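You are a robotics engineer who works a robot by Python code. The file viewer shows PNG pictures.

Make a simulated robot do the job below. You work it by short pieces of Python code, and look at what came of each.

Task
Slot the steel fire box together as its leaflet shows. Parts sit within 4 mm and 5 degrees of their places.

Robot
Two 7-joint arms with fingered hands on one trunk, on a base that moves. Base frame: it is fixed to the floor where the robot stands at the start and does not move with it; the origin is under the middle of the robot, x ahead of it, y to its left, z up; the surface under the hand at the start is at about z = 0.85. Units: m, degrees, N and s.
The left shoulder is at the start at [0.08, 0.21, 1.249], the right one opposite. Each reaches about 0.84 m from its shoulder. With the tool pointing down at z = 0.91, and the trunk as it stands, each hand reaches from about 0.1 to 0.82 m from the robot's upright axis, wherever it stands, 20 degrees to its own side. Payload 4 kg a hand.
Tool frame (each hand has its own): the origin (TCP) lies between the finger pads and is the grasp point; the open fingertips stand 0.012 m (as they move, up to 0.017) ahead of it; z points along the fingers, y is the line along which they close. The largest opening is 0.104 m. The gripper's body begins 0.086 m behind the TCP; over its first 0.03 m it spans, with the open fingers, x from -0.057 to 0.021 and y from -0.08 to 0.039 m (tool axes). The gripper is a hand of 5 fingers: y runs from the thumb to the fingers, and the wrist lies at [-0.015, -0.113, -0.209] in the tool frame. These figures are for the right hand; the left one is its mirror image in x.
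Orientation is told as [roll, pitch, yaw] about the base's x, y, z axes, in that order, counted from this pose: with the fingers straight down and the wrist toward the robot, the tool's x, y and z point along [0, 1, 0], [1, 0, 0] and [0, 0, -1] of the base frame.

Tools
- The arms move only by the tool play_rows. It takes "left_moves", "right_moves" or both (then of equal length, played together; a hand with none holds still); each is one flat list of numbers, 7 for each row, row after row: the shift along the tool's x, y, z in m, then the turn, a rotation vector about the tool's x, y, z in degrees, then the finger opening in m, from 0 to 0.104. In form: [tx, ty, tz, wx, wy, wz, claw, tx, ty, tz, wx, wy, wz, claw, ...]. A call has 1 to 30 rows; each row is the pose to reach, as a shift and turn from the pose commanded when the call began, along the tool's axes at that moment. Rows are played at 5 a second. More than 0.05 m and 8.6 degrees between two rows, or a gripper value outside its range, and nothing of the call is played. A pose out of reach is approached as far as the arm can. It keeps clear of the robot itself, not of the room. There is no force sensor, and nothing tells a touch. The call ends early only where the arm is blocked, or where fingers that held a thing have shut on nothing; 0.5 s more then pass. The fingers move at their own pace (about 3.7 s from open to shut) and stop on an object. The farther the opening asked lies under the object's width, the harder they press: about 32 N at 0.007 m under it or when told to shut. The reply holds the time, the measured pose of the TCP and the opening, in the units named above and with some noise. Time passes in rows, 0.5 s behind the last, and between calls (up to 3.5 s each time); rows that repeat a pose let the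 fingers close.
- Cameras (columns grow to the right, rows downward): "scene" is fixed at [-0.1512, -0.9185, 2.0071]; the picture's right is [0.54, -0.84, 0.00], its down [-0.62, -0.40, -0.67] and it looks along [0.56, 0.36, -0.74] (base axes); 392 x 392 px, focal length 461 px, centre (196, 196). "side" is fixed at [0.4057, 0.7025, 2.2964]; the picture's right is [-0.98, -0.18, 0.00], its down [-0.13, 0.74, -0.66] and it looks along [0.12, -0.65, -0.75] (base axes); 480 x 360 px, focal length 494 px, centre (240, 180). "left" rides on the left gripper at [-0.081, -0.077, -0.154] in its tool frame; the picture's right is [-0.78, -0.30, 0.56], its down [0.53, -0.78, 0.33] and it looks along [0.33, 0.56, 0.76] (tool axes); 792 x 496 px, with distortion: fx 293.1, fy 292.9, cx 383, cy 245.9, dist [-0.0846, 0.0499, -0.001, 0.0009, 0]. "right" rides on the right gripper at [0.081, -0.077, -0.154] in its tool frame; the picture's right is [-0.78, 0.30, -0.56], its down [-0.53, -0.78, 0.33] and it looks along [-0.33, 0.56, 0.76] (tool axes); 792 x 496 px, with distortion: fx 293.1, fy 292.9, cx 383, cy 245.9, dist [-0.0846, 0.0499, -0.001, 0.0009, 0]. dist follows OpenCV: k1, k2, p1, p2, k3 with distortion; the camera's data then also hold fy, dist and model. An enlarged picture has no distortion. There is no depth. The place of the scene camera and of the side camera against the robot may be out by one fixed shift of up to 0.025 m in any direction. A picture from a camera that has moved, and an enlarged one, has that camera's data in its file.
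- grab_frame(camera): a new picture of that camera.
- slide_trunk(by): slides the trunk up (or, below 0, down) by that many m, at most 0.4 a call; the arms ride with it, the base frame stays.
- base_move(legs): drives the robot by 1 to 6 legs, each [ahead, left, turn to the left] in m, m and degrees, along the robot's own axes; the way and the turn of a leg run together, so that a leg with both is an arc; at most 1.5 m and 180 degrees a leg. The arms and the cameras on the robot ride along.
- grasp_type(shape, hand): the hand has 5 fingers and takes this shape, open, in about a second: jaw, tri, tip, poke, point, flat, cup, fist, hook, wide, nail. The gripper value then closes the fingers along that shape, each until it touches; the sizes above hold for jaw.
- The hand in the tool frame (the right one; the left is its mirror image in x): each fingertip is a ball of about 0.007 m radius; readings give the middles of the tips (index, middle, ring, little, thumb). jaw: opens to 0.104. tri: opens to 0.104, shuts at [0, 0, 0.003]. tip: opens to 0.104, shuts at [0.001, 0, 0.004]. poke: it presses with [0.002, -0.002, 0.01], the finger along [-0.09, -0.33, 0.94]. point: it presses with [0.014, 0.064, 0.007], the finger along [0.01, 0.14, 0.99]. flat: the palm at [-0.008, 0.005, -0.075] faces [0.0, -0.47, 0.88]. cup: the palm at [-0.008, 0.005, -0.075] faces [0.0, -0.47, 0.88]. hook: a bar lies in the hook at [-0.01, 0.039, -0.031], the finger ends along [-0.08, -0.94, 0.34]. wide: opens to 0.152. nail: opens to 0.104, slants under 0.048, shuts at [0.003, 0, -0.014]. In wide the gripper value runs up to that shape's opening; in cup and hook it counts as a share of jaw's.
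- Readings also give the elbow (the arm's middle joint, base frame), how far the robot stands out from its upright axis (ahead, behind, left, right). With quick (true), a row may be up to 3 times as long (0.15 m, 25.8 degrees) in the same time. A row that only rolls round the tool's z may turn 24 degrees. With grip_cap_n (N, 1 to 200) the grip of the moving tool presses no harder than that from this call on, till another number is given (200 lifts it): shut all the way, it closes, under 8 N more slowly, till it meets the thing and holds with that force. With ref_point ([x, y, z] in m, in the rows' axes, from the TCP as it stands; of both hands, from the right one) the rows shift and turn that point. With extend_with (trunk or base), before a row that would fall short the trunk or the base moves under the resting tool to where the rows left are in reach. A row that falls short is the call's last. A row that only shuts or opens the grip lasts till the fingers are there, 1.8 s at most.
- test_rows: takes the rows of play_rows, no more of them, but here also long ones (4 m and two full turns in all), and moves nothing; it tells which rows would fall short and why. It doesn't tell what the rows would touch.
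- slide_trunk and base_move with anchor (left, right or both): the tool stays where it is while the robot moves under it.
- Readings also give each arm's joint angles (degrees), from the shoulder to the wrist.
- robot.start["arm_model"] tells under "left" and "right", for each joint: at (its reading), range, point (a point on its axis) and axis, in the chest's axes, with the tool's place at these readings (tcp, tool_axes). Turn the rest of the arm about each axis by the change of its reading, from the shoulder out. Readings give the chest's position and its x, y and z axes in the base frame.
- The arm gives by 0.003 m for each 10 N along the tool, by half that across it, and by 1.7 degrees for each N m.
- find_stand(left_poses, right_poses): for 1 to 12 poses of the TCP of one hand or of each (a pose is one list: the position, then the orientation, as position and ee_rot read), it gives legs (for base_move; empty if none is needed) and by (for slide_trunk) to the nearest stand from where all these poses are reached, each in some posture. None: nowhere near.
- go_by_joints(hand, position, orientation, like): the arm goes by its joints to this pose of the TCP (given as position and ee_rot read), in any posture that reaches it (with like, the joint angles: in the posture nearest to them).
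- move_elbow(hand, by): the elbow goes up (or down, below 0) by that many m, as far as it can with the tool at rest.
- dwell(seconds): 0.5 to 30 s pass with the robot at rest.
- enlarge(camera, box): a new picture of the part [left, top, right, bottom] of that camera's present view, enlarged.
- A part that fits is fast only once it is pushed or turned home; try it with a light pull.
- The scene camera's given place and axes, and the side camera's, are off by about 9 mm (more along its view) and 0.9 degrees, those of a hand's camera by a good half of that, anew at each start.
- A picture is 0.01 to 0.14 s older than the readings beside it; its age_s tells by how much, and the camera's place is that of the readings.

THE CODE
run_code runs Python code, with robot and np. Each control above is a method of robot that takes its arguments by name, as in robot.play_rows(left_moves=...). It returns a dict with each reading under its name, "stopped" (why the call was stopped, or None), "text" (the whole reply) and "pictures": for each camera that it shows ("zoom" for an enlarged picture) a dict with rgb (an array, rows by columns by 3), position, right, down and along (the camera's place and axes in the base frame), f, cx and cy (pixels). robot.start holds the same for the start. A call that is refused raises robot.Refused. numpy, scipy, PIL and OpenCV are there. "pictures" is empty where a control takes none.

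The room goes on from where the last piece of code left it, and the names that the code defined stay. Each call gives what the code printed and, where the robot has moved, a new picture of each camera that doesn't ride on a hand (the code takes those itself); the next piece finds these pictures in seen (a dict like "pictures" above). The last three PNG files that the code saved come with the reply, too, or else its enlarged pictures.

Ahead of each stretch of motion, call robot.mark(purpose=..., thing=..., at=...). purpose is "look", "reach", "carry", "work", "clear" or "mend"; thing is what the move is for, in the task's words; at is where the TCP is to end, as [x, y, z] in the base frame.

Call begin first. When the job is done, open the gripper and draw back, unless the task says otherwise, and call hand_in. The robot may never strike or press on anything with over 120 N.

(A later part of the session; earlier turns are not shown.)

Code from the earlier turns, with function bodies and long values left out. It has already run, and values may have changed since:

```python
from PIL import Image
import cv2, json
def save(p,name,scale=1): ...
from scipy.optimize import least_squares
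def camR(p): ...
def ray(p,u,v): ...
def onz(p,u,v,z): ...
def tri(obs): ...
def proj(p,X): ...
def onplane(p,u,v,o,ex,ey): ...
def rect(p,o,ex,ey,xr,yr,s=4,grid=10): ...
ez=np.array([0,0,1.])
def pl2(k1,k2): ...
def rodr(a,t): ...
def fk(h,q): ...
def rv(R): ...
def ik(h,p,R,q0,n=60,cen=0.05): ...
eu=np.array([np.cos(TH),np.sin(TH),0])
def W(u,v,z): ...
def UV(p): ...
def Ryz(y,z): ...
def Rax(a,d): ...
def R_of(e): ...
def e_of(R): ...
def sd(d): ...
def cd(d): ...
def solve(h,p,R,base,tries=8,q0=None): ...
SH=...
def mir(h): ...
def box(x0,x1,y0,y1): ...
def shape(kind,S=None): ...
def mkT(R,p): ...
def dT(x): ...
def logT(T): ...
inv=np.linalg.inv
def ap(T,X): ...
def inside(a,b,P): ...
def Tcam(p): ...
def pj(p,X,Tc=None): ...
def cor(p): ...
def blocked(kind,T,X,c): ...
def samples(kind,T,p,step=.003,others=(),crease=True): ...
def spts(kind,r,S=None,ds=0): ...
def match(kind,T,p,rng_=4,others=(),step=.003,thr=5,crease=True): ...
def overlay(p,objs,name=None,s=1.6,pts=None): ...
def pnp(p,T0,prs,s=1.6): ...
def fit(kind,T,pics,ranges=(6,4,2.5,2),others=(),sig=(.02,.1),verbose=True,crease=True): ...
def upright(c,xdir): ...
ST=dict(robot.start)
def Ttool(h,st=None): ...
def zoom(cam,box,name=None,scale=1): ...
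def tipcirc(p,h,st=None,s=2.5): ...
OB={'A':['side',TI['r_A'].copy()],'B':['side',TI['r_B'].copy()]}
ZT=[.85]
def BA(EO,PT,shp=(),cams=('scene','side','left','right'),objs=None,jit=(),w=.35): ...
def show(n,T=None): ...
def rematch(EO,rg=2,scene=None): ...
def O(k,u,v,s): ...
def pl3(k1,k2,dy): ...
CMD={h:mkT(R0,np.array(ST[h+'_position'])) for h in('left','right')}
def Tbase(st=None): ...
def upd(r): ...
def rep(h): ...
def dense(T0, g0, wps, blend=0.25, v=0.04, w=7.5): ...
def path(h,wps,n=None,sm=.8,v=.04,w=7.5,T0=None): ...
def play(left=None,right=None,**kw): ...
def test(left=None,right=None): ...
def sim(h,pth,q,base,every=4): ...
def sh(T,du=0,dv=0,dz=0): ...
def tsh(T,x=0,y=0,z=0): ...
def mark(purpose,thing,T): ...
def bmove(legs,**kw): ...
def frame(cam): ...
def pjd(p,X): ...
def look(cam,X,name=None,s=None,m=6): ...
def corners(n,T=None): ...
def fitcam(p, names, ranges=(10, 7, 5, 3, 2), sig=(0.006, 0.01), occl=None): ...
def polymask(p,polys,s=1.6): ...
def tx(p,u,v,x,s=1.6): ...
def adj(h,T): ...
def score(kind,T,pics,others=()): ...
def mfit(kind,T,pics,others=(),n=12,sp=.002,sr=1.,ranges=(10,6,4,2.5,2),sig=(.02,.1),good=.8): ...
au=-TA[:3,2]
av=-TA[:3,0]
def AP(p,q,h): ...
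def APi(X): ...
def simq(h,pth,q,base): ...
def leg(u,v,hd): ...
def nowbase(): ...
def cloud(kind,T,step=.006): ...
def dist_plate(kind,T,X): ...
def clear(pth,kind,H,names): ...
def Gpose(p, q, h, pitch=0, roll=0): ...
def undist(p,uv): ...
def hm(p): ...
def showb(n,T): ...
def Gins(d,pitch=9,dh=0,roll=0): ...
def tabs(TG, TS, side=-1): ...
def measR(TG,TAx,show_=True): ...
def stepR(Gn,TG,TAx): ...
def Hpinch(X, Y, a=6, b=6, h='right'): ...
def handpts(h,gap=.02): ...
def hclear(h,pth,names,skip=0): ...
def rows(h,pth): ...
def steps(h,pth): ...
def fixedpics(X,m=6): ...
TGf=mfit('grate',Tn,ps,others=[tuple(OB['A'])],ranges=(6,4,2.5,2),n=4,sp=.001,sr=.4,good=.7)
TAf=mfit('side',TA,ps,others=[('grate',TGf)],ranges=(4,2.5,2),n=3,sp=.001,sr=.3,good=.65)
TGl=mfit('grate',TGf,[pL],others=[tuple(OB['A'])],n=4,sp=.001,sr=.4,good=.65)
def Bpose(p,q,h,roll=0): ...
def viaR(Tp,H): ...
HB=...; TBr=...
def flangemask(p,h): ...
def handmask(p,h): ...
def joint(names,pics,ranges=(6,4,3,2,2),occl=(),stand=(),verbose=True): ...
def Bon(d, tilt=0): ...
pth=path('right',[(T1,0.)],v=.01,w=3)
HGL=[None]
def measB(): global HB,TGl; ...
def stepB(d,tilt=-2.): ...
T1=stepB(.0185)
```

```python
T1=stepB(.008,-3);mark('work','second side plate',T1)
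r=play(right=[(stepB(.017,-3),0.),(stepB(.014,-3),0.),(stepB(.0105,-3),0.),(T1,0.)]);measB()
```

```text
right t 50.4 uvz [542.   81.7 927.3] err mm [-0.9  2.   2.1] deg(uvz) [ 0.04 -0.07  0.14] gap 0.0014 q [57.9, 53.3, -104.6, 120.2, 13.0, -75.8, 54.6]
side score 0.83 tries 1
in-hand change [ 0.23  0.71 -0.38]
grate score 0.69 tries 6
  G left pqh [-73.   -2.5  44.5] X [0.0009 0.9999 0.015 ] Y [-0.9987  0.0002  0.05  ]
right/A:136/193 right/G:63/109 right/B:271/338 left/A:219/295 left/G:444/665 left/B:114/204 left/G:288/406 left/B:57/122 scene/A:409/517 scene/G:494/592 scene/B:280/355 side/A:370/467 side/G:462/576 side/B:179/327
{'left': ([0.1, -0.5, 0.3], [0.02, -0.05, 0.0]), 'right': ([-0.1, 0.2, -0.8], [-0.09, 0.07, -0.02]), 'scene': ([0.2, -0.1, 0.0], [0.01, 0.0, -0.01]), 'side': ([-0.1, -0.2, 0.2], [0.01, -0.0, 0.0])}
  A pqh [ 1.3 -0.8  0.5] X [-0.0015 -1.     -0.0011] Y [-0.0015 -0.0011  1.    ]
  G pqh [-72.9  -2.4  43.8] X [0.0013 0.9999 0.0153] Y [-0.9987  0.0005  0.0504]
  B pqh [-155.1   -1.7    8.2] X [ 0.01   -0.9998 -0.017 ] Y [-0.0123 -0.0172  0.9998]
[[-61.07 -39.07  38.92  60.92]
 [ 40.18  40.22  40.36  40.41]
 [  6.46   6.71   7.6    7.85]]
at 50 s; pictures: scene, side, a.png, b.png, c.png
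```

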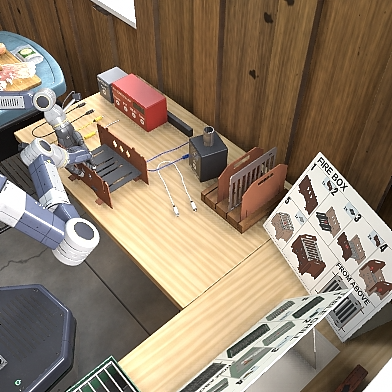

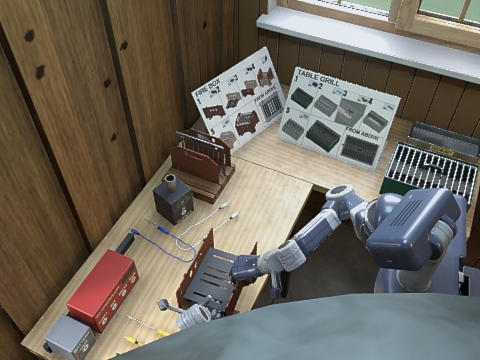

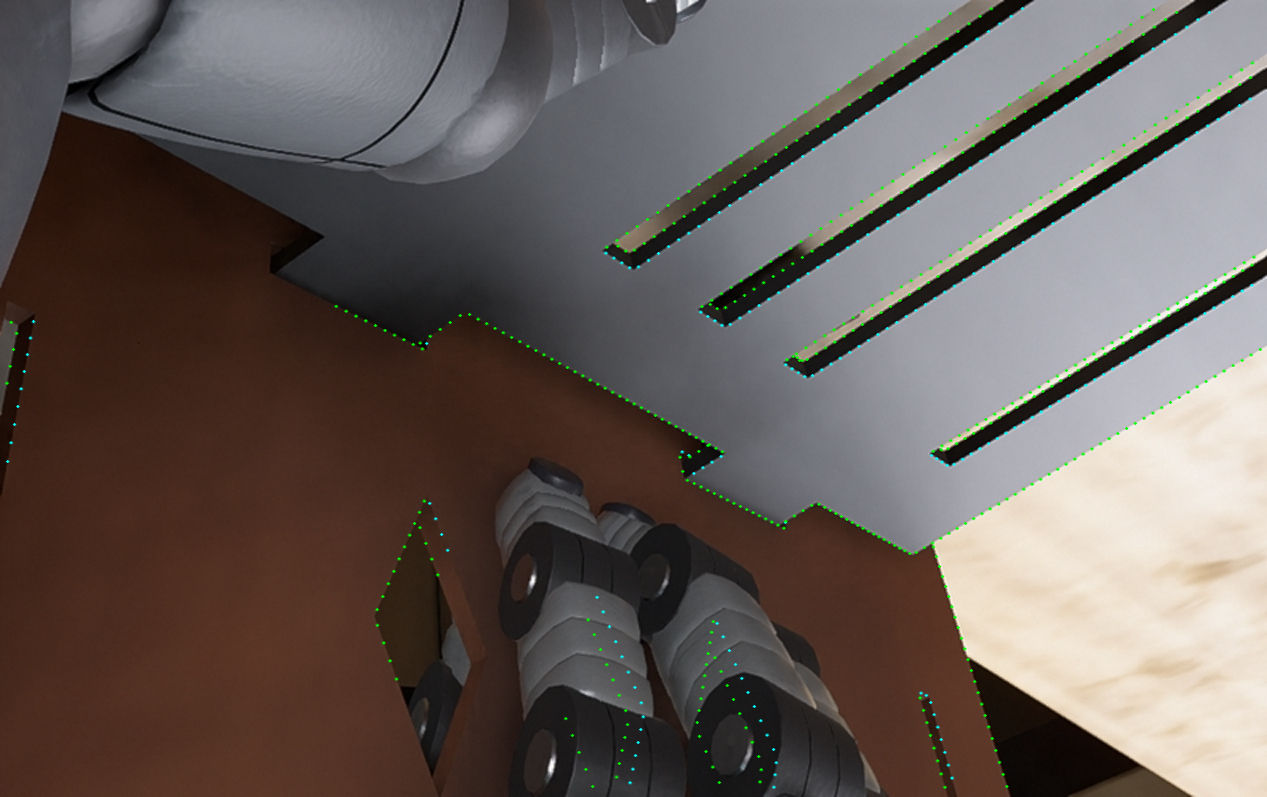

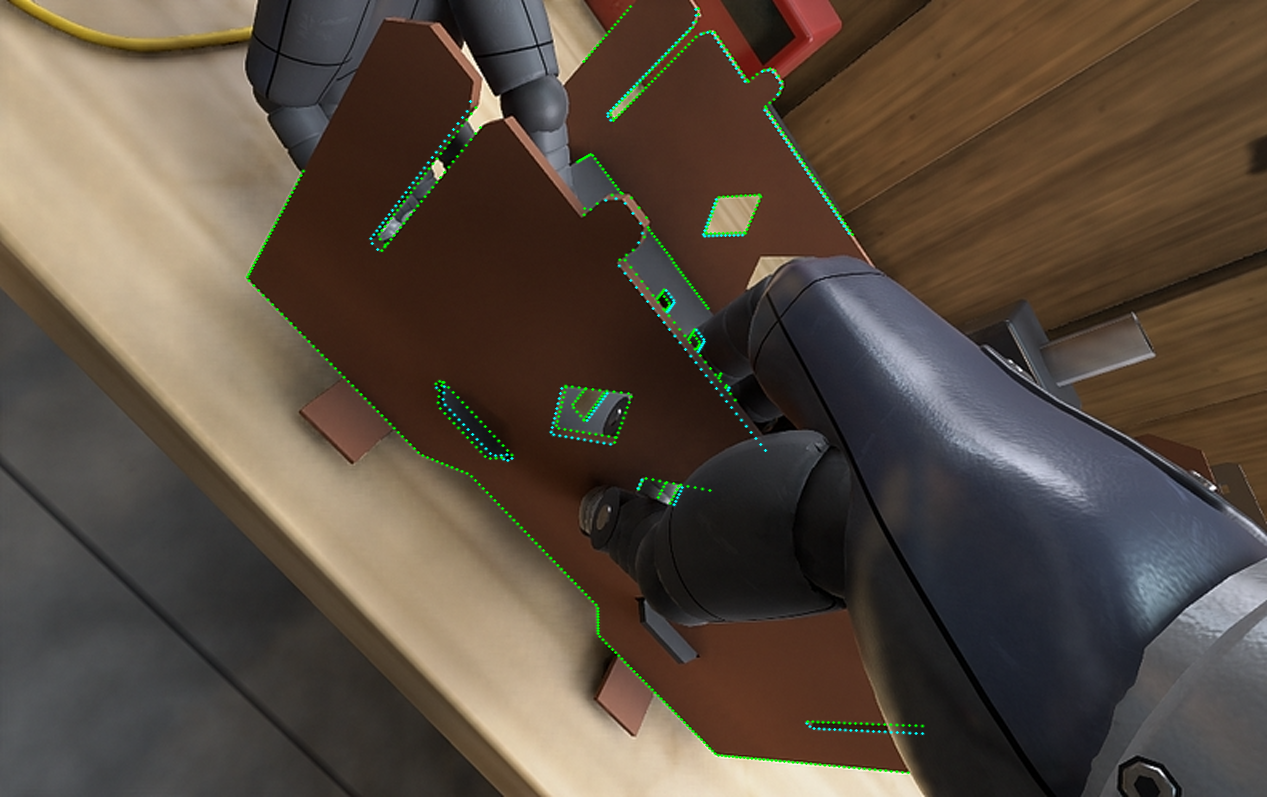

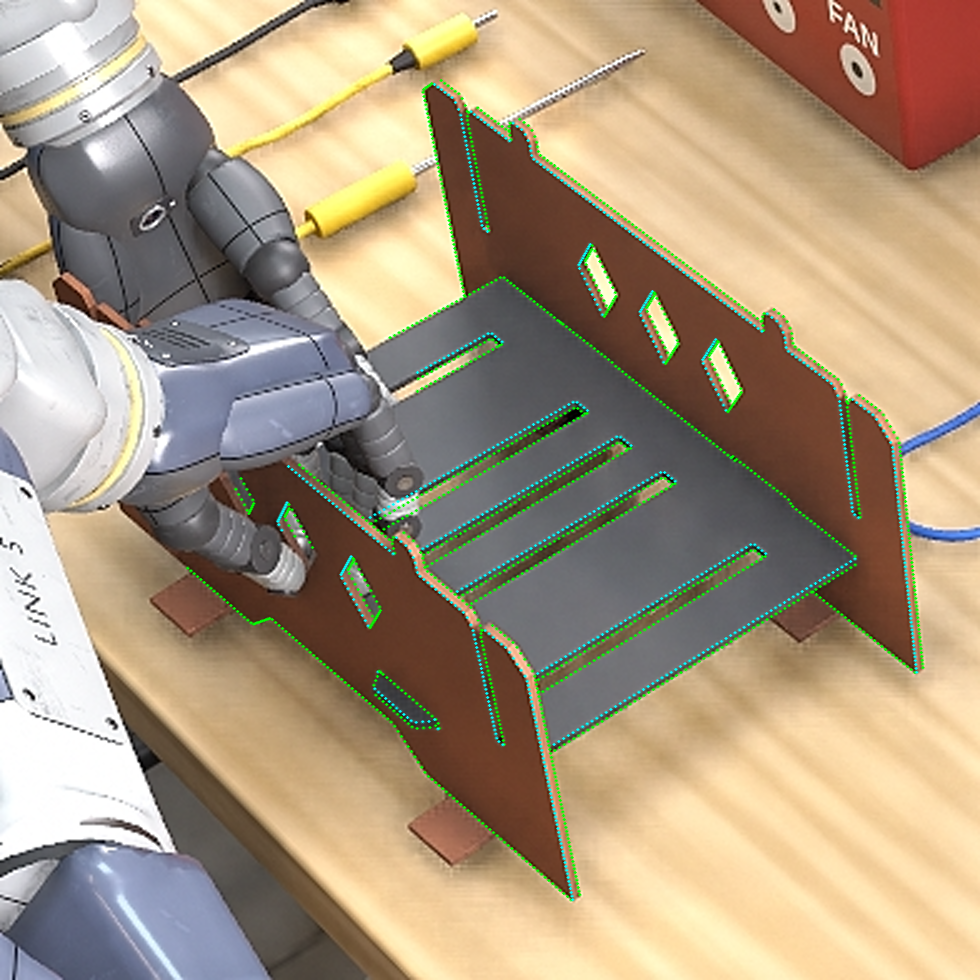

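```python
TAj=OB['A'][1];Tb=Bon(.0015,-2.9);Tb[:3,3]+=av*.0009
print((ap(inv(TAj),ap(Tb,[[-.105,.04,0],[.105,.04,0]]))*1000).round(1))
T1=Tb@inv(OB['B'][1])@CMD['right'];mark('work','second side plate',T1)
r=play(right=path('right',[(T1,0.)],n=4));measB()
print((ap(inv(OB['A'][1])@OB['B'][1],[[-.105,.04,0],[.105,.04,0],[-.105,.122,0],[.105,.122,0]])*1000).round(1))
Tl0=CMD['left'];Tl1=Tl0.copy();Tl1[:3,3]+=av*.045
Tl2=mkT(Rax(au,6)@Tl0[:3,:3],AP(-.08,.19,.075));TLP=mkT(Rax(au,10)@Tl0[:3,:3],W(.56,.42,1.0))
pl_=[(Tl0,.014)]+path('left',[(Tl1,.014,.5),(Tl2,.014),(TLP,.014)]);hclear('left',pl_,['A','B','G'],1);r=test(left=pl_)
```

```text
[[-104.1   49.4  150.5]
 [ 105.8   46.4  150.5]]
right t 51.8 uvz [548.   83.4 926.6] err mm [-1.6  2.5  1.4] deg(uvz) [-0.02 -0.22  0.08] gap 0.0014 q [56.2, 53.4, -102.7, 118.7, 14.3, -76.4, 54.3]
side score 0.82 tries 1
in-hand change [-0.22  0.52 -0.41]
grate score 0.69 tries 6
  G left pqh [-72.8  -3.4  44.4] X [0.002  0.9999 0.0159] Y [-0.9987  0.0012  0.0501]
right/A:129/189 right/G:90/125 right/B:266/332 left/A:226/307 left/G:427/648 left/B:120/213 left/G:297/416 left/B:69/136 scene/A:427/517 scene/G:451/559 scene/B:275/353 side/A:365/468 side/G:438/557 side/B:176/318
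{'left': ([-0.8, -0.6, 0.4], [0.01, 0.01, 0.03]), 'right': ([0.7, -0.5, -0.2], [-0.07, 0.04, 0.02]), 'scene': ([0.2, 0.2, -0.1], [-0.0, 0.0, -0.0]), 'side': ([0.2, -0.3, 0.1], [0.01, 0.01, 0.0])}
  A pqh [ 0.8 -1.4  0.3] X [-0.0019 -1.     -0.0005] Y [-0.0012 -0.0006  1.    ]
  G pqh [-73.3  -2.9  43.5] X [0.0024 0.9999 0.0154] Y [-0.9987  0.0016  0.0498]
  B pqh [-150.2   -0.7    7.7] X [ 0.0064 -0.9997 -0.023 ] Y [ 0.0022 -0.023   0.9997]
[[-59.93 -37.93  40.07  62.07]
 [ 39.78  39.94  40.54  40.7 ]
 [ 12.5   12.69  13.38  13.57]]
[[-104.6   50.   151.7]
 [ 105.4   45.2  150. ]
 [-102.7  132.   151.5]
 [ 107.2  127.2  149.7]]
hand clear left {'A': (np.float64(59.0), 1, 9), 'B': (np.float64(15.2), 1, 12), 'G': (np.float64(-4.0), 2, 4), 'table': np.float64(4.4)}
test 13 rows: every row is in reach
left fingertips at the last pose, as now bent (base frame): [[0.658, 0.256, 0.995], [0.641, 0.26, 0.995], [0.623, 0.265, 0.998], [0.611, 0.279, 1.001], [0.65, 0.252, 1.005]]
at 52 s; pictures: scene, side, a.png, b.png, c.png
```

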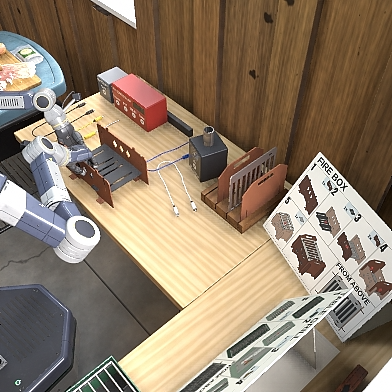

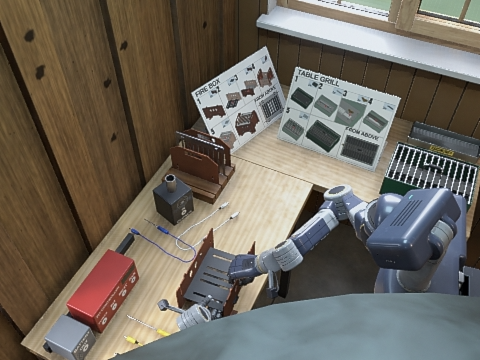

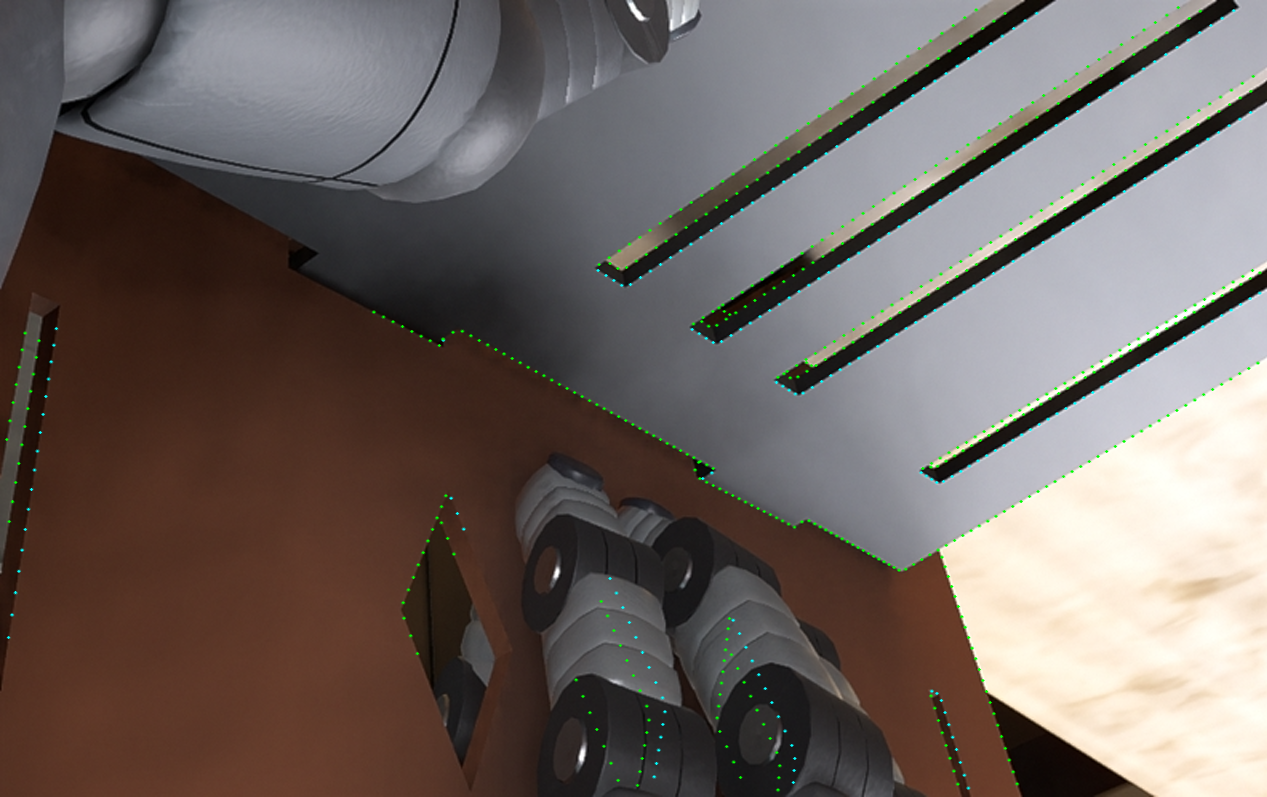

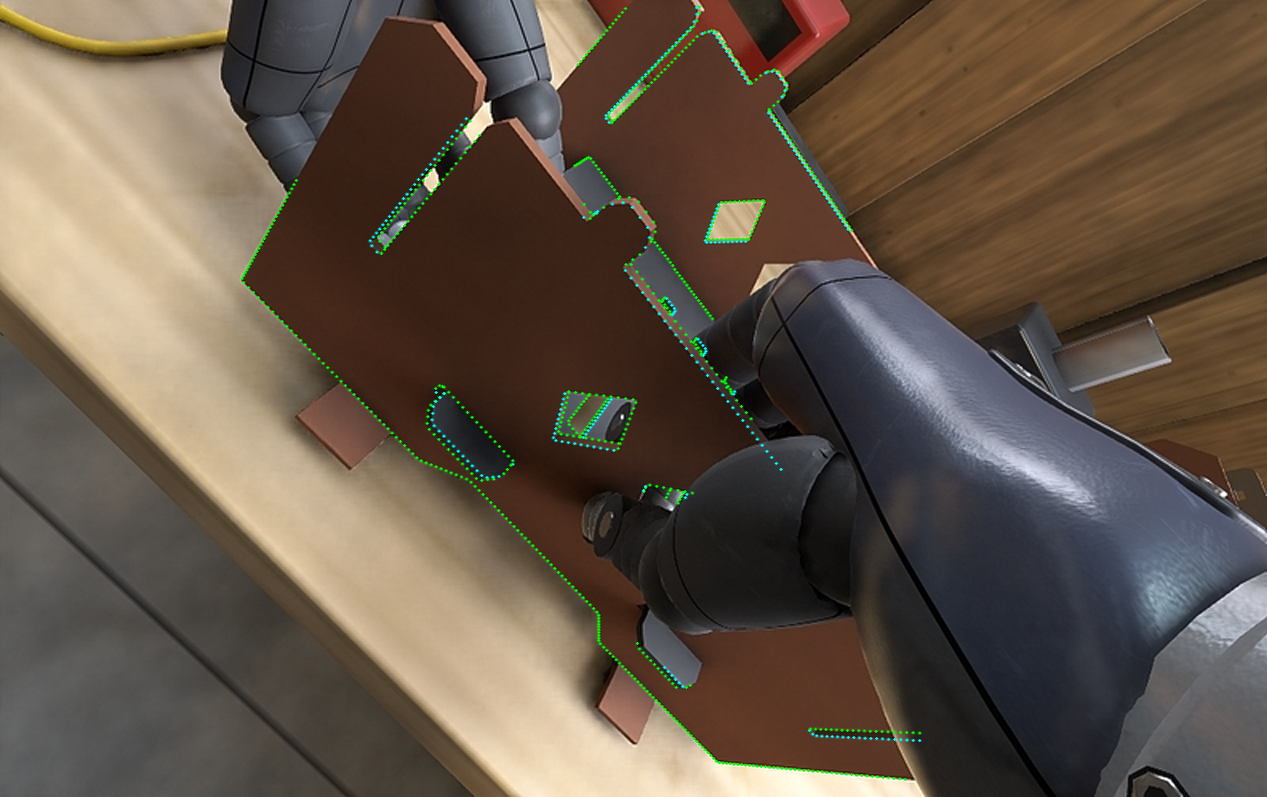

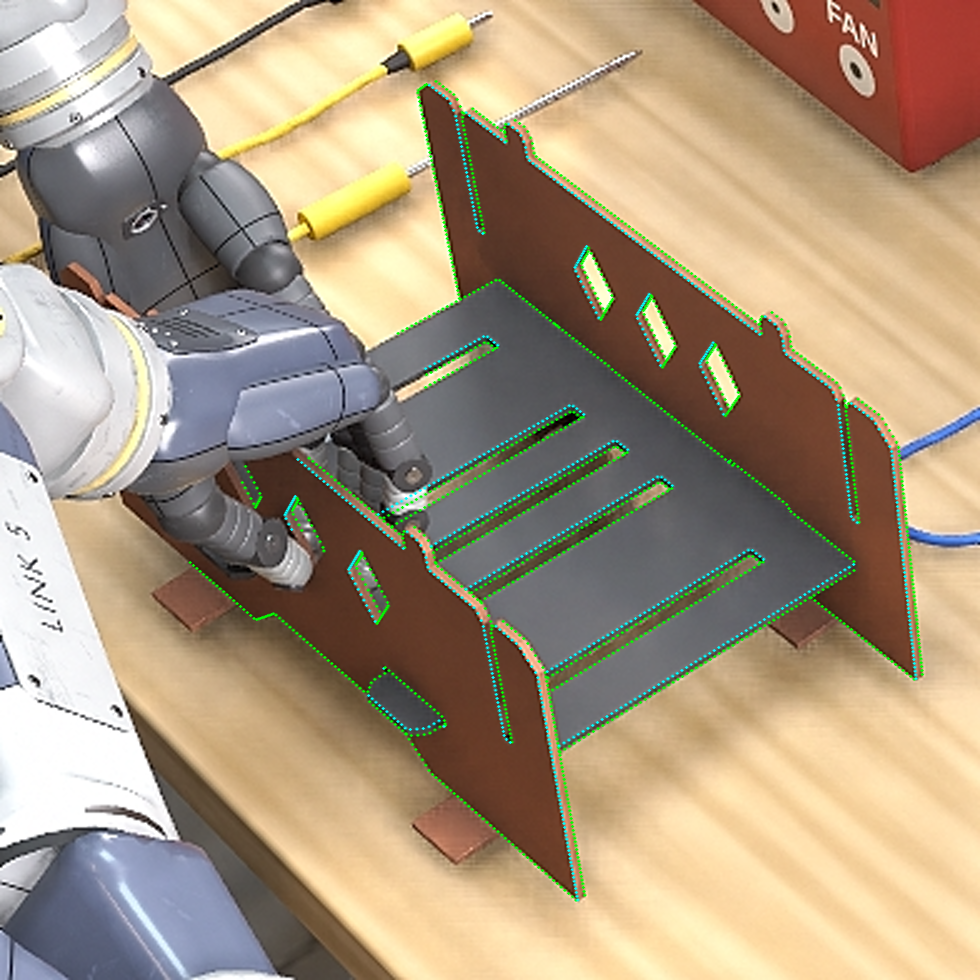

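```python
pl_=[(T,.016) for T,g in pl_];hclear('left',pl_,['A','B','G'],1)
Tb=tsh(OB['A'][1],0.0005,-.0005,.1495);T1=Tb@inv(OB['B'][1])@CMD['right']
mark('clear','fire grate',TLP)
r=play(left=pl_,right=[(CMD['right'],0.)]*5+path('right',[(T1,0.)],n=6))
def measBox(names,cams=('left','right'),ranges=(8,6,4,3,2,2),stand=(),out=True,occl=()):
    X=np.vstack([corners(n) for n in names]);ps=fixedpics(X);joint(names,ps,ranges=ranges,stand=stand,verbose=not cams,occl=occl)
    if cams:
        for c in cams:
            p=hm(look(c,X));ps.append(p)
        joint(names,ps,ranges=(5,4,3,2,2),stand=stand,occl=occl)
    sc=[tuple(OB[n]) for n in list(names)+list(occl)]
    if out:
        a=overlay(ps[0],sc,s=2.2);b=overlay(ps[1],sc,s=2.2);Image.fromarray(np.hstack([a[35:35+b.shape[0]],b[:,120:-120]])).save('a.png')
        for p,nm in zip(ps[2:],['b.png','c.png']): overlay(p,sc,nm)
    print('B in A',(ap(inv(OB['A'][1])@OB['B'][1],[[-.105,.0,0],[.105,.0,0],[-.105,.122,0],[.105,.122,0]])*1000).round(1).tolist());return ps
OB['B'][1]=Tb;OB['G'][1]=Gpose(-.0735,-.002,.039)
ps=measBox(['A','B','G'])
```

```text
hand clear left {'A': (np.float64(58.7), 1, 9), 'B': (np.float64(15.7), 1, 12), 'G': (np.float64(2.4), 2, 4), 'table': np.float64(3.9)}
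left t 56.3 uvz [560.4 417.7 998.7] err mm [ 0.4 -2.3 -1.3] deg(uvz) [-0.11  0.1  -0.05] gap 0.017 q [54.4, 69.0, -74.3, 82.2, 85.6, -90.9, 107.6]
right t 56.3 uvz [550.6  83.4 919.8] err mm [-0.3  1.9  2.8] deg(uvz) [-0.01 -0.27 -0.06] gap 0.0022 q [55.0, 52.6, -103.4, 117.4, 12.2, -77.2, 55.1]
scene/A:436/518 scene/B:282/349 scene/G:464/575 side/A:413/524 side/B:178/322 side/G:506/634 left/A:364/470 left/B:170/283 left/G:505/773 right/A:171/238 right/B:326/391 right/G:106/167
{'left': ([-0.3, -0.1, 0.1], [-0.01, 0.02, 0.0]), 'right': ([0.2, -0.3, -0.1], [-0.04, 0.04, 0.03]), 'scene': ([0.2, 0.2, 0.1], [-0.0, 0.0, -0.0]), 'side': ([0.1, -0.1, 0.1], [0.0, 0.01, 0.0])}
  A pqh [ 0.9 -1.3 -0.1] X [-0.0023 -1.      0.0002] Y [-0.0003  0.0002  1.    ]
  B pqh [-148.6   -0.8   -0.2] X [ 0.0001 -1.     -0.0003] Y [-0.0002 -0.0004  1.    ]
  G pqh [-73.1  -2.5  38.4] X [ 0.0024  1.     -0.0001] Y [-1.      0.0024 -0.0006]
B in A [[-105.1, 0.1, 149.8], [104.9, -0.1, 149.3], [-105.1, 122.1, 149.7], [104.9, 121.9, 149.2]]
at 56 s; pictures: scene, side, a.png, b.png, c.png
```

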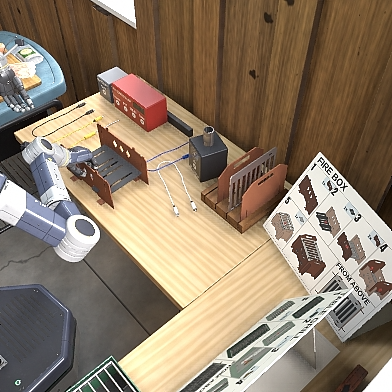

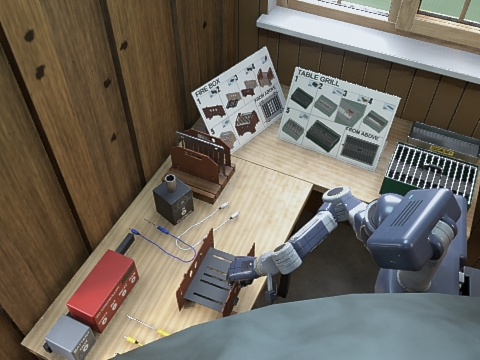

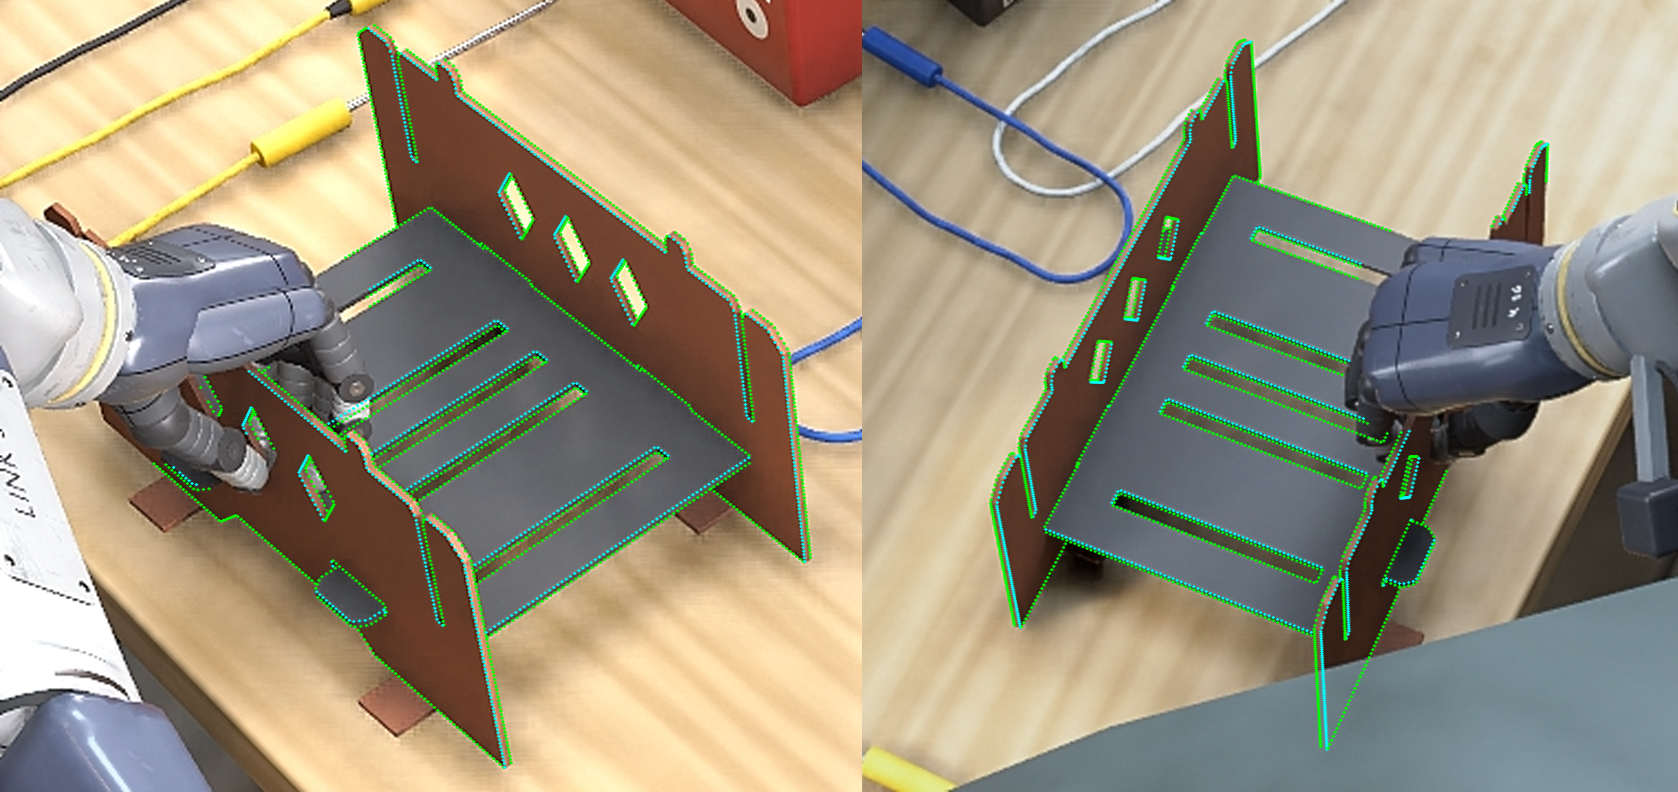

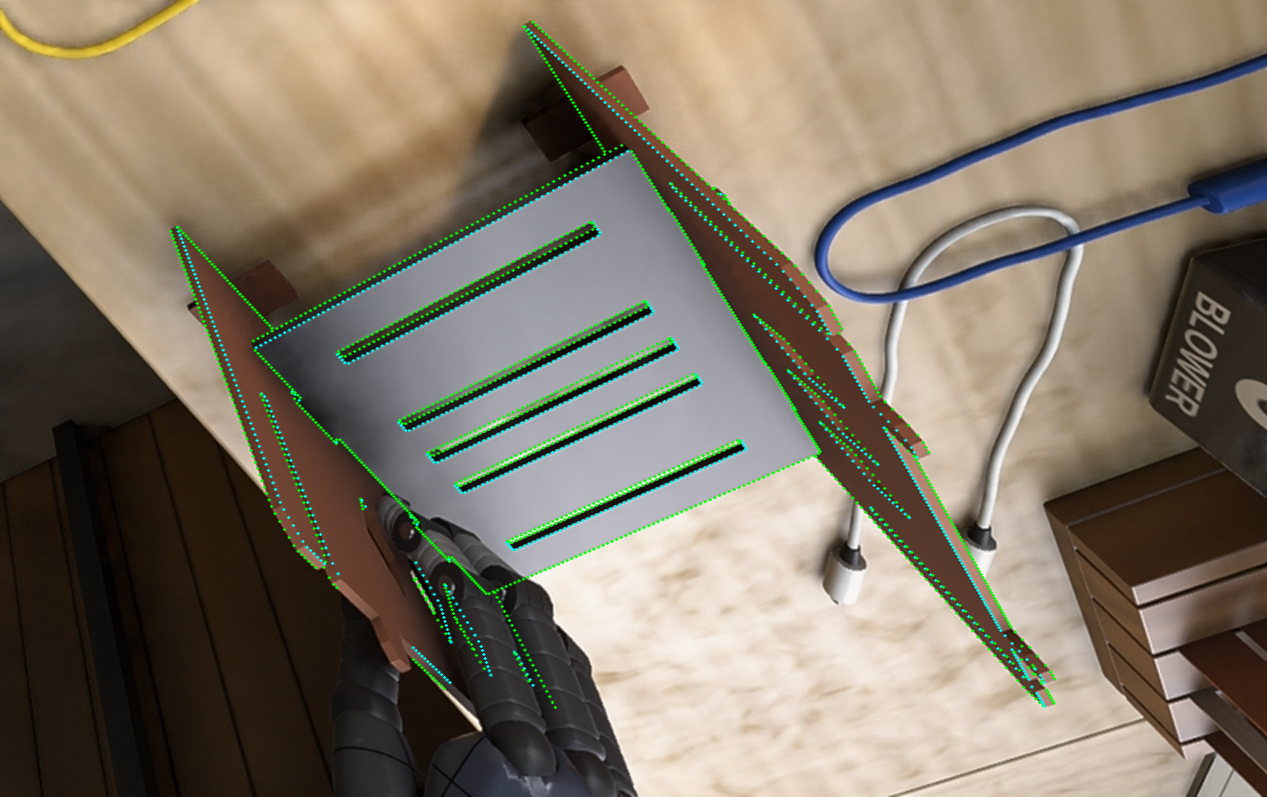

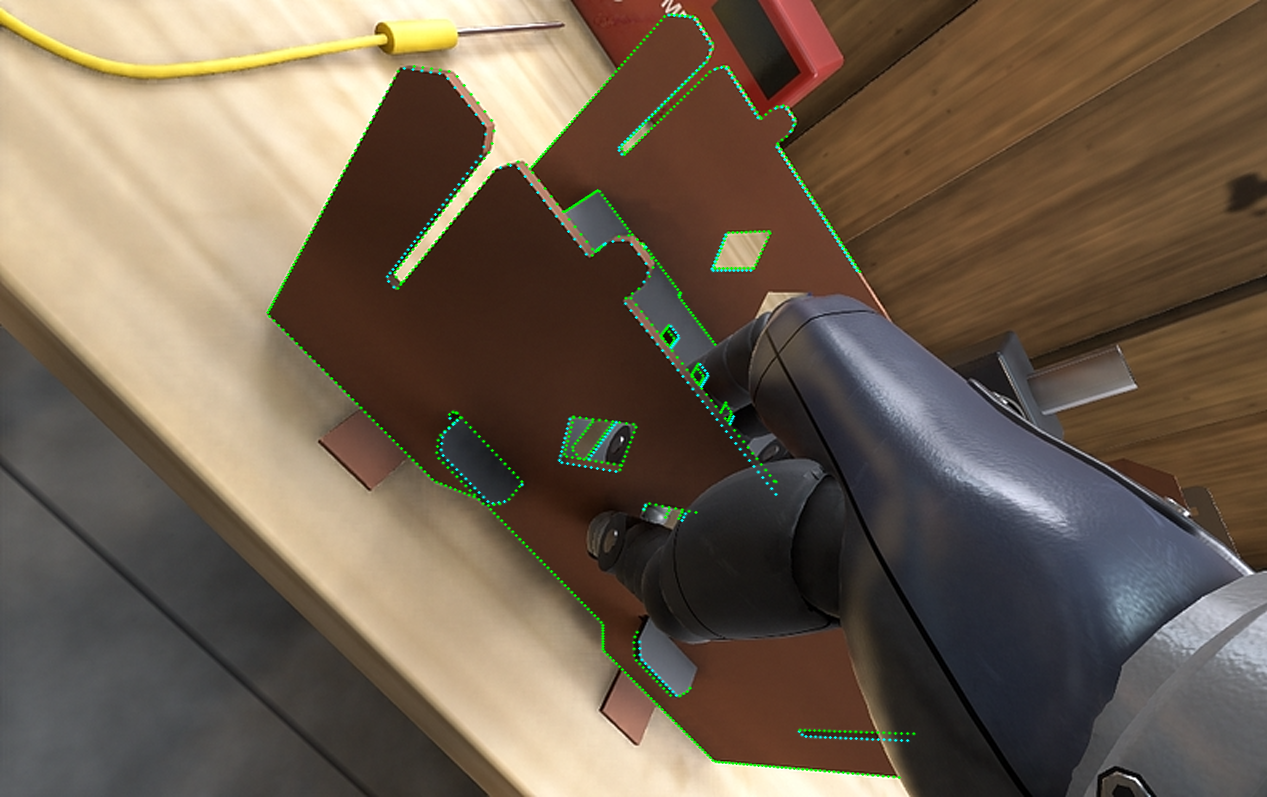

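```python
for n,v in(('E1',-.277),('E2',-.377)): OB[n][1]=upright(W(.9033,v,.8605),eu)
OB['R'][1]=upright(W(.9033,-.327,.952),eu);RK=['E1','R','E2']
X=np.vstack([corners(n) for n in RK]);pk=fixedpics(X,m=3)
EK=[[p,n,None] for p in pk for n in RK]
def cutrack(EK):
    for e in EK:
        m=e[2];k=ap(OB[e[1]][1],spts(OB[e[1]][0],m['r']))[:,2]>.895;e[2]={a:(v[k] if a!='tot' else v) for a,v in m.items()}
for rg in(3,2,1.5):
    rematch(EK,rg,RK);cutrack(EK);BA(EK,[],shp=['eL','ecx','ecy','eh0','eh1','ehw','es','ex','rL','rW','rc','rhw','rhh','rs','rsw','ry'],cams=[]) if rg<3 else BA(EK,[],cams=[])
ZT[0]=.8529
sc=[tuple(OB[n]) for n in RK];overlay(pk[0],sc,'a.png',3);overlay(pk[1],sc,'b.png',3)
s0=cor(dict(robot.start['pictures']['scene'],cam='scene'));d0=cor(dict(robot.start['pictures']['side'],cam='side'))
print('leaflet TL',UV(tri([(d0,191.5,93),(s0,320,151.5)])[0]),'BL',UV(onz(*O('sc_rack',632,895,2.5),.855)),'BR',UV(onz(d0,283,113,.855)),'TR',UV(onz(d0,266,47,1.115)))
```

```text
cost 58.4 n 3057 zt 0.85 {}
  E1 uvz [ 903.4 -280.   860.2] X [ 1.     -0.0034  0.0008] Y [-0.0007  0.0138  0.9999]
  E2 uvz [ 903.1 -378.9  860.3] X [ 1.     -0.0012  0.0007] Y [-0.0007  0.0073  1.    ]
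  R uvz [ 902.8 -329.5  951.4] X [ 1.     -0.007  -0.0003] Y [0.0005 0.0238 0.9997]
cost 17.3 n 3116 zt 0.85 {'eL': np.float64(100.04), 'ecx': np.float64(60.04), 'ecy': np.float64(29.88), 'eh0': np.float64(135.89), 'eh1': np.float64(153.92), 'ehw': np.float64(36.03), 'es': np.float64(62.07), 'ex': np.float64(75.04), 'rL': np.float64(101.09), 'rW': np.float64(90.51), 'rc': np.float64(5.87), 'rhw': np.float64(7.02), 'rhh': np.float64(2.18), 'rs': np.float64(60.32), 'rsw': np.float64(6.95), 'ry': np.float64(75.15)}
  E1 uvz [ 903.  -282.2  860.1] X [ 1.     -0.0059 -0.0007] Y [0.0008 0.0267 0.9996]
  E2 uvz [ 902.6 -381.3  860.1] X [ 1.     -0.0045  0.0001] Y [-0.      0.021   0.9998]
  R uvz [ 902.8 -329.9  951.6] X [ 1.     -0.0065 -0.0004] Y [0.0006 0.0294 0.9996]
cost 7.0 n 3134 zt 0.85 {'eL': np.float64(100.06), 'ecx': np.float64(60.05), 'ecy': np.float64(29.94), 'eh0': np.float64(135.96), 'eh1': np.float64(153.95), 'ehw': np.float64(36.05), 'es': np.float64(62.06), 'ex': np.float64(75.07), 'rL': np.float64(101.13), 'rW': np.float64(90.52), 'rc': np.float64(5.93), 'rhw': np.float64(7.02), 'rhh': np.float64(2.21), 'rs': np.float64(60.34), 'rsw': np.float64(6.95), 'ry': np.float64(75.14)}
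  E1 uvz [ 903.  -282.4  860.1] X [ 1.     -0.006  -0.0003] Y [0.0005 0.0281 0.9996]
  E2 uvz [ 902.4 -382.5  860.2] X [ 1.     -0.0067 -0.0004] Y [0.0006 0.0285 0.9996]
  R uvz [ 902.8 -329.9  951.6] X [ 1.     -0.0063 -0.0007] Y [0.0009 0.0295 0.9996]
leaflet TL [ 1.0069 -0.4705  1.1156] BL [ 0.863  -0.4246  0.855 ] BR [ 0.7504 -0.7973  0.855 ] TR [ 0.8726 -0.866   1.115 ]
at 56 s; pictures: a.png, b.png
```

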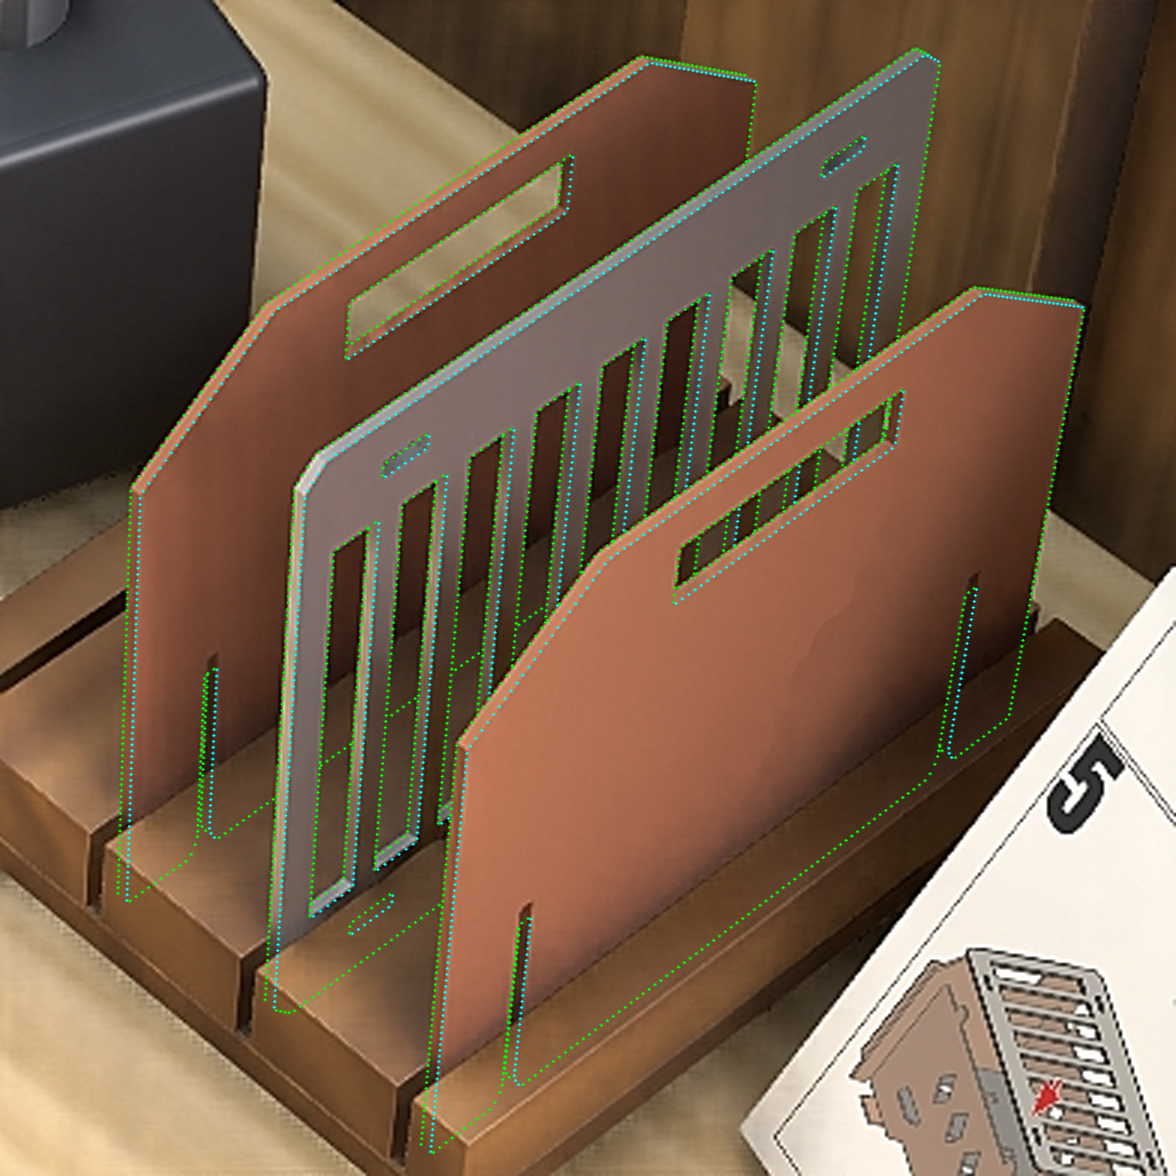

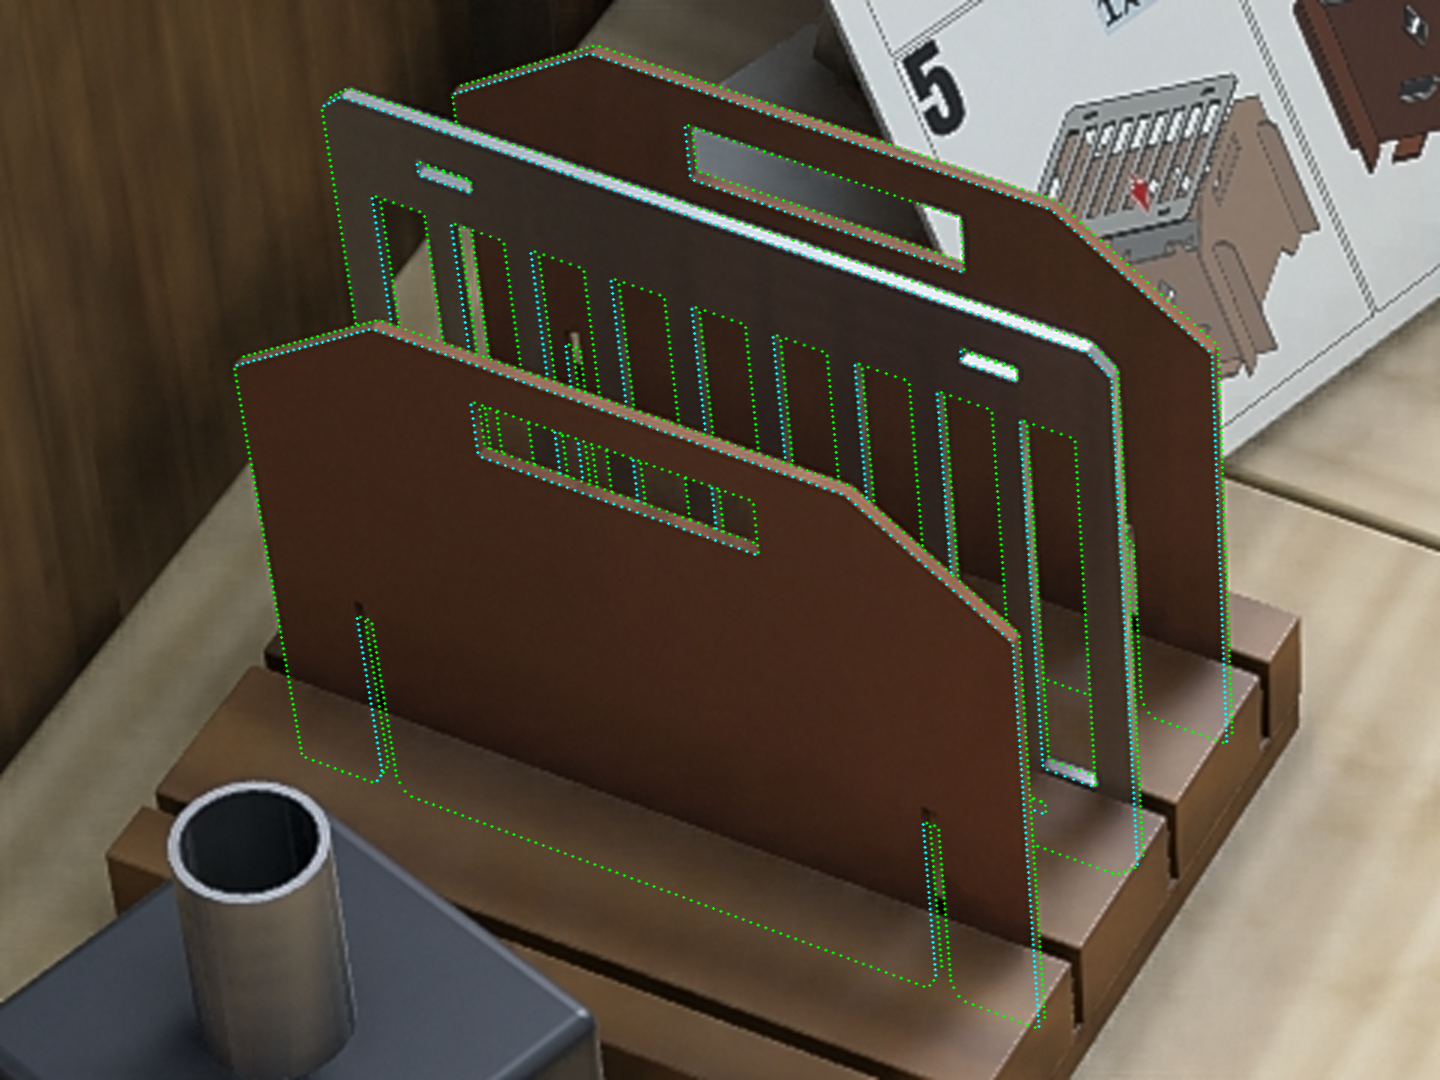

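```python
SH.update(eL=100.,ecx=60.,ecy=30.,eh0=136.,eh1=154.,ehw=36.,es=66.,ex=75.,rL=101.,rW=90.5,rc=6.,rhw=7.,rhh=2.2,rs=60.4,rsw=7.,ry=75.)
FL=mkT(Rax([0,1,0],180),[0,0,0])
for n in RK: OB[n][1]=OB[n][1]@FL      # X toward the robot, Z to the left (the thumb's side)
def Eplace(s,dz=0):
    a=ap(OB['A'][1],[-s*.105,0,0]);b=ap(OB['B'][1],[-s*.105,0,0]);d=b-a;d[2]=0;return upright((a+b)/2+ez*dz,d)
HE=Hpinch(-.004,.125,6,12)
def seq(base):
    D=mkT(Rax(ez,base[2]),W(base[0],base[1],base[3]))@inv(mkT(Rax(ez,-6.9),W(.087,.149,0)));T0=D@sh(CMD['right'],dz=.14);print(base);Hi=inv(HE)
    P2_=OB['E2'][1]@Hi;q=simq('right',path('right',[(sh(P2_,dz=.1),0),(P2_,0)],T0=T0),np.array([55,75,-90,125,40,-95,40.]),base)
    Pr=Eplace(-1,.135)@Hi;q=simq('right',path('right',[(sh(P2_,dz=.06),0),(sh(P2_,-.21,0,.13),0),(Pr,0)],T0=P2_),q,base)
    q=simq('right',path('right',[(sh(Pr,dz=-.135),0)],T0=Pr),q,base)
    P1_=OB['E1'][1]@Hi;q=simq('right',path('right',[(sh(P1_,dz=.1),0),(P1_,0)],T0=sh(Pr,dz=-.05)),q,base)
    Pl=Eplace(1,.135)@Hi;q=simq('right',path('right',[(sh(P1_,dz=.06),0),(sh(P1_,-.15,0,.2),0),(sh(Pl,0,-.1,.06),0),(Pl,0)],T0=P1_),q,base)
    q=simq('right',path('right',[(sh(Pl,dz=-.135),0)],T0=Pl),q,base)
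for b in[(.25,.09,0,0),(.24,.11,5,0),(.24,.11,5,.06)]: seq(b)
```

```text
(0.25, 0.09, 0, 0)
    [ 60.  80. -88.  55.  36. -86.  91.] minmg 22 emax 0 elb [ 0.57 -0.31  1.2 ] wr [ 0.86 -0.24  1.18]
    [  31.  124.  -98.  115.  110. -112.  167.] minmg 0 emax 0 elb [ 0.61 -0.18  1.42] wr [0.59 0.1  1.31]
    [  21.  106. -120.  114.   92.  -99.  172.] minmg 0 emax 35 elb [ 0.66 -0.14  1.34] wr [0.59 0.1  1.17]
    [  52.   86. -100.   62.   48.  -92.  107.] minmg 1 emax 0 elb [ 0.61 -0.29  1.23] wr [ 0.86 -0.14  1.18]
    [ -17.  120. -120.   75.  119. -115.  167.] minmg 0 emax 58 elb [0.61 0.03 1.41] wr [0.58 0.31 1.31]
    [ -19.  103. -126.   74.  110. -104.  172.] minmg 0 emax 8 elb [0.63 0.06 1.33] wr [0.58 0.31 1.17]
(0.24, 0.11, 5, 0)
    [ 68.  79. -86.  53.  34. -83.  87.] minmg 22 emax 0 elb [ 0.57 -0.29  1.19] wr [ 0.86 -0.24  1.18]
    [  44.  124.  -95.  120.  108. -112.  165.] minmg 0 emax 0 elb [ 0.6  -0.18  1.42] wr [0.59 0.1  1.31]
    [  35.  102. -117.  119.   86. -103.  172.] minmg 0 emax 32 elb [ 0.66 -0.15  1.32] wr [0.59 0.1  1.17]
    [ 61.  85. -99.  62.  47. -90. 104.] minmg 2 emax 0 elb [ 0.6  -0.27  1.23] wr [ 0.86 -0.14  1.18]
    [  -5.  121. -115.   83.  119. -115.  171.] minmg 0 emax 60 elb [0.62 0.03 1.41] wr [0.58 0.31 1.31]
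    [ -11.  107. -130.   83.  113.  -98.  172.] minmg 0 emax 18 elb [0.63 0.08 1.35] wr [0.58 0.31 1.17]
(0.24, 0.11, 5, 0.06)
    [ 66.  72. -84.  48.  27. -78.  89.] minmg 22 emax 0 elb [ 0.57 -0.28  1.21] wr [ 0.86 -0.24  1.18]
    [  38.  116. -106.  121.   99. -106.  172.] minmg 0 emax 0 elb [ 0.63 -0.16  1.45] wr [0.59 0.1  1.31]
    [  40.   78. -116.  114.   65. -115.  172.] minmg 0 emax 37 elb [ 0.66 -0.18  1.26] wr [0.59 0.1  1.17]
    [ 60.  78. -99.  58.  40. -86. 106.] minmg 0 emax 16 elb [ 0.6  -0.26  1.25] wr [ 0.86 -0.14  1.18]
    [  -8.  115. -122.   84.  117. -107.  172.] minmg 0 emax 8 elb [0.63 0.05 1.45] wr [0.58 0.31 1.31]
    [ -13.   98. -133.   79.  108.  -94.  172.] minmg 0 emax 27 elb [0.64 0.09 1.37] wr [0.58 0.31 1.17]
at 56 s; pictures: none, as the robot has not moved
```

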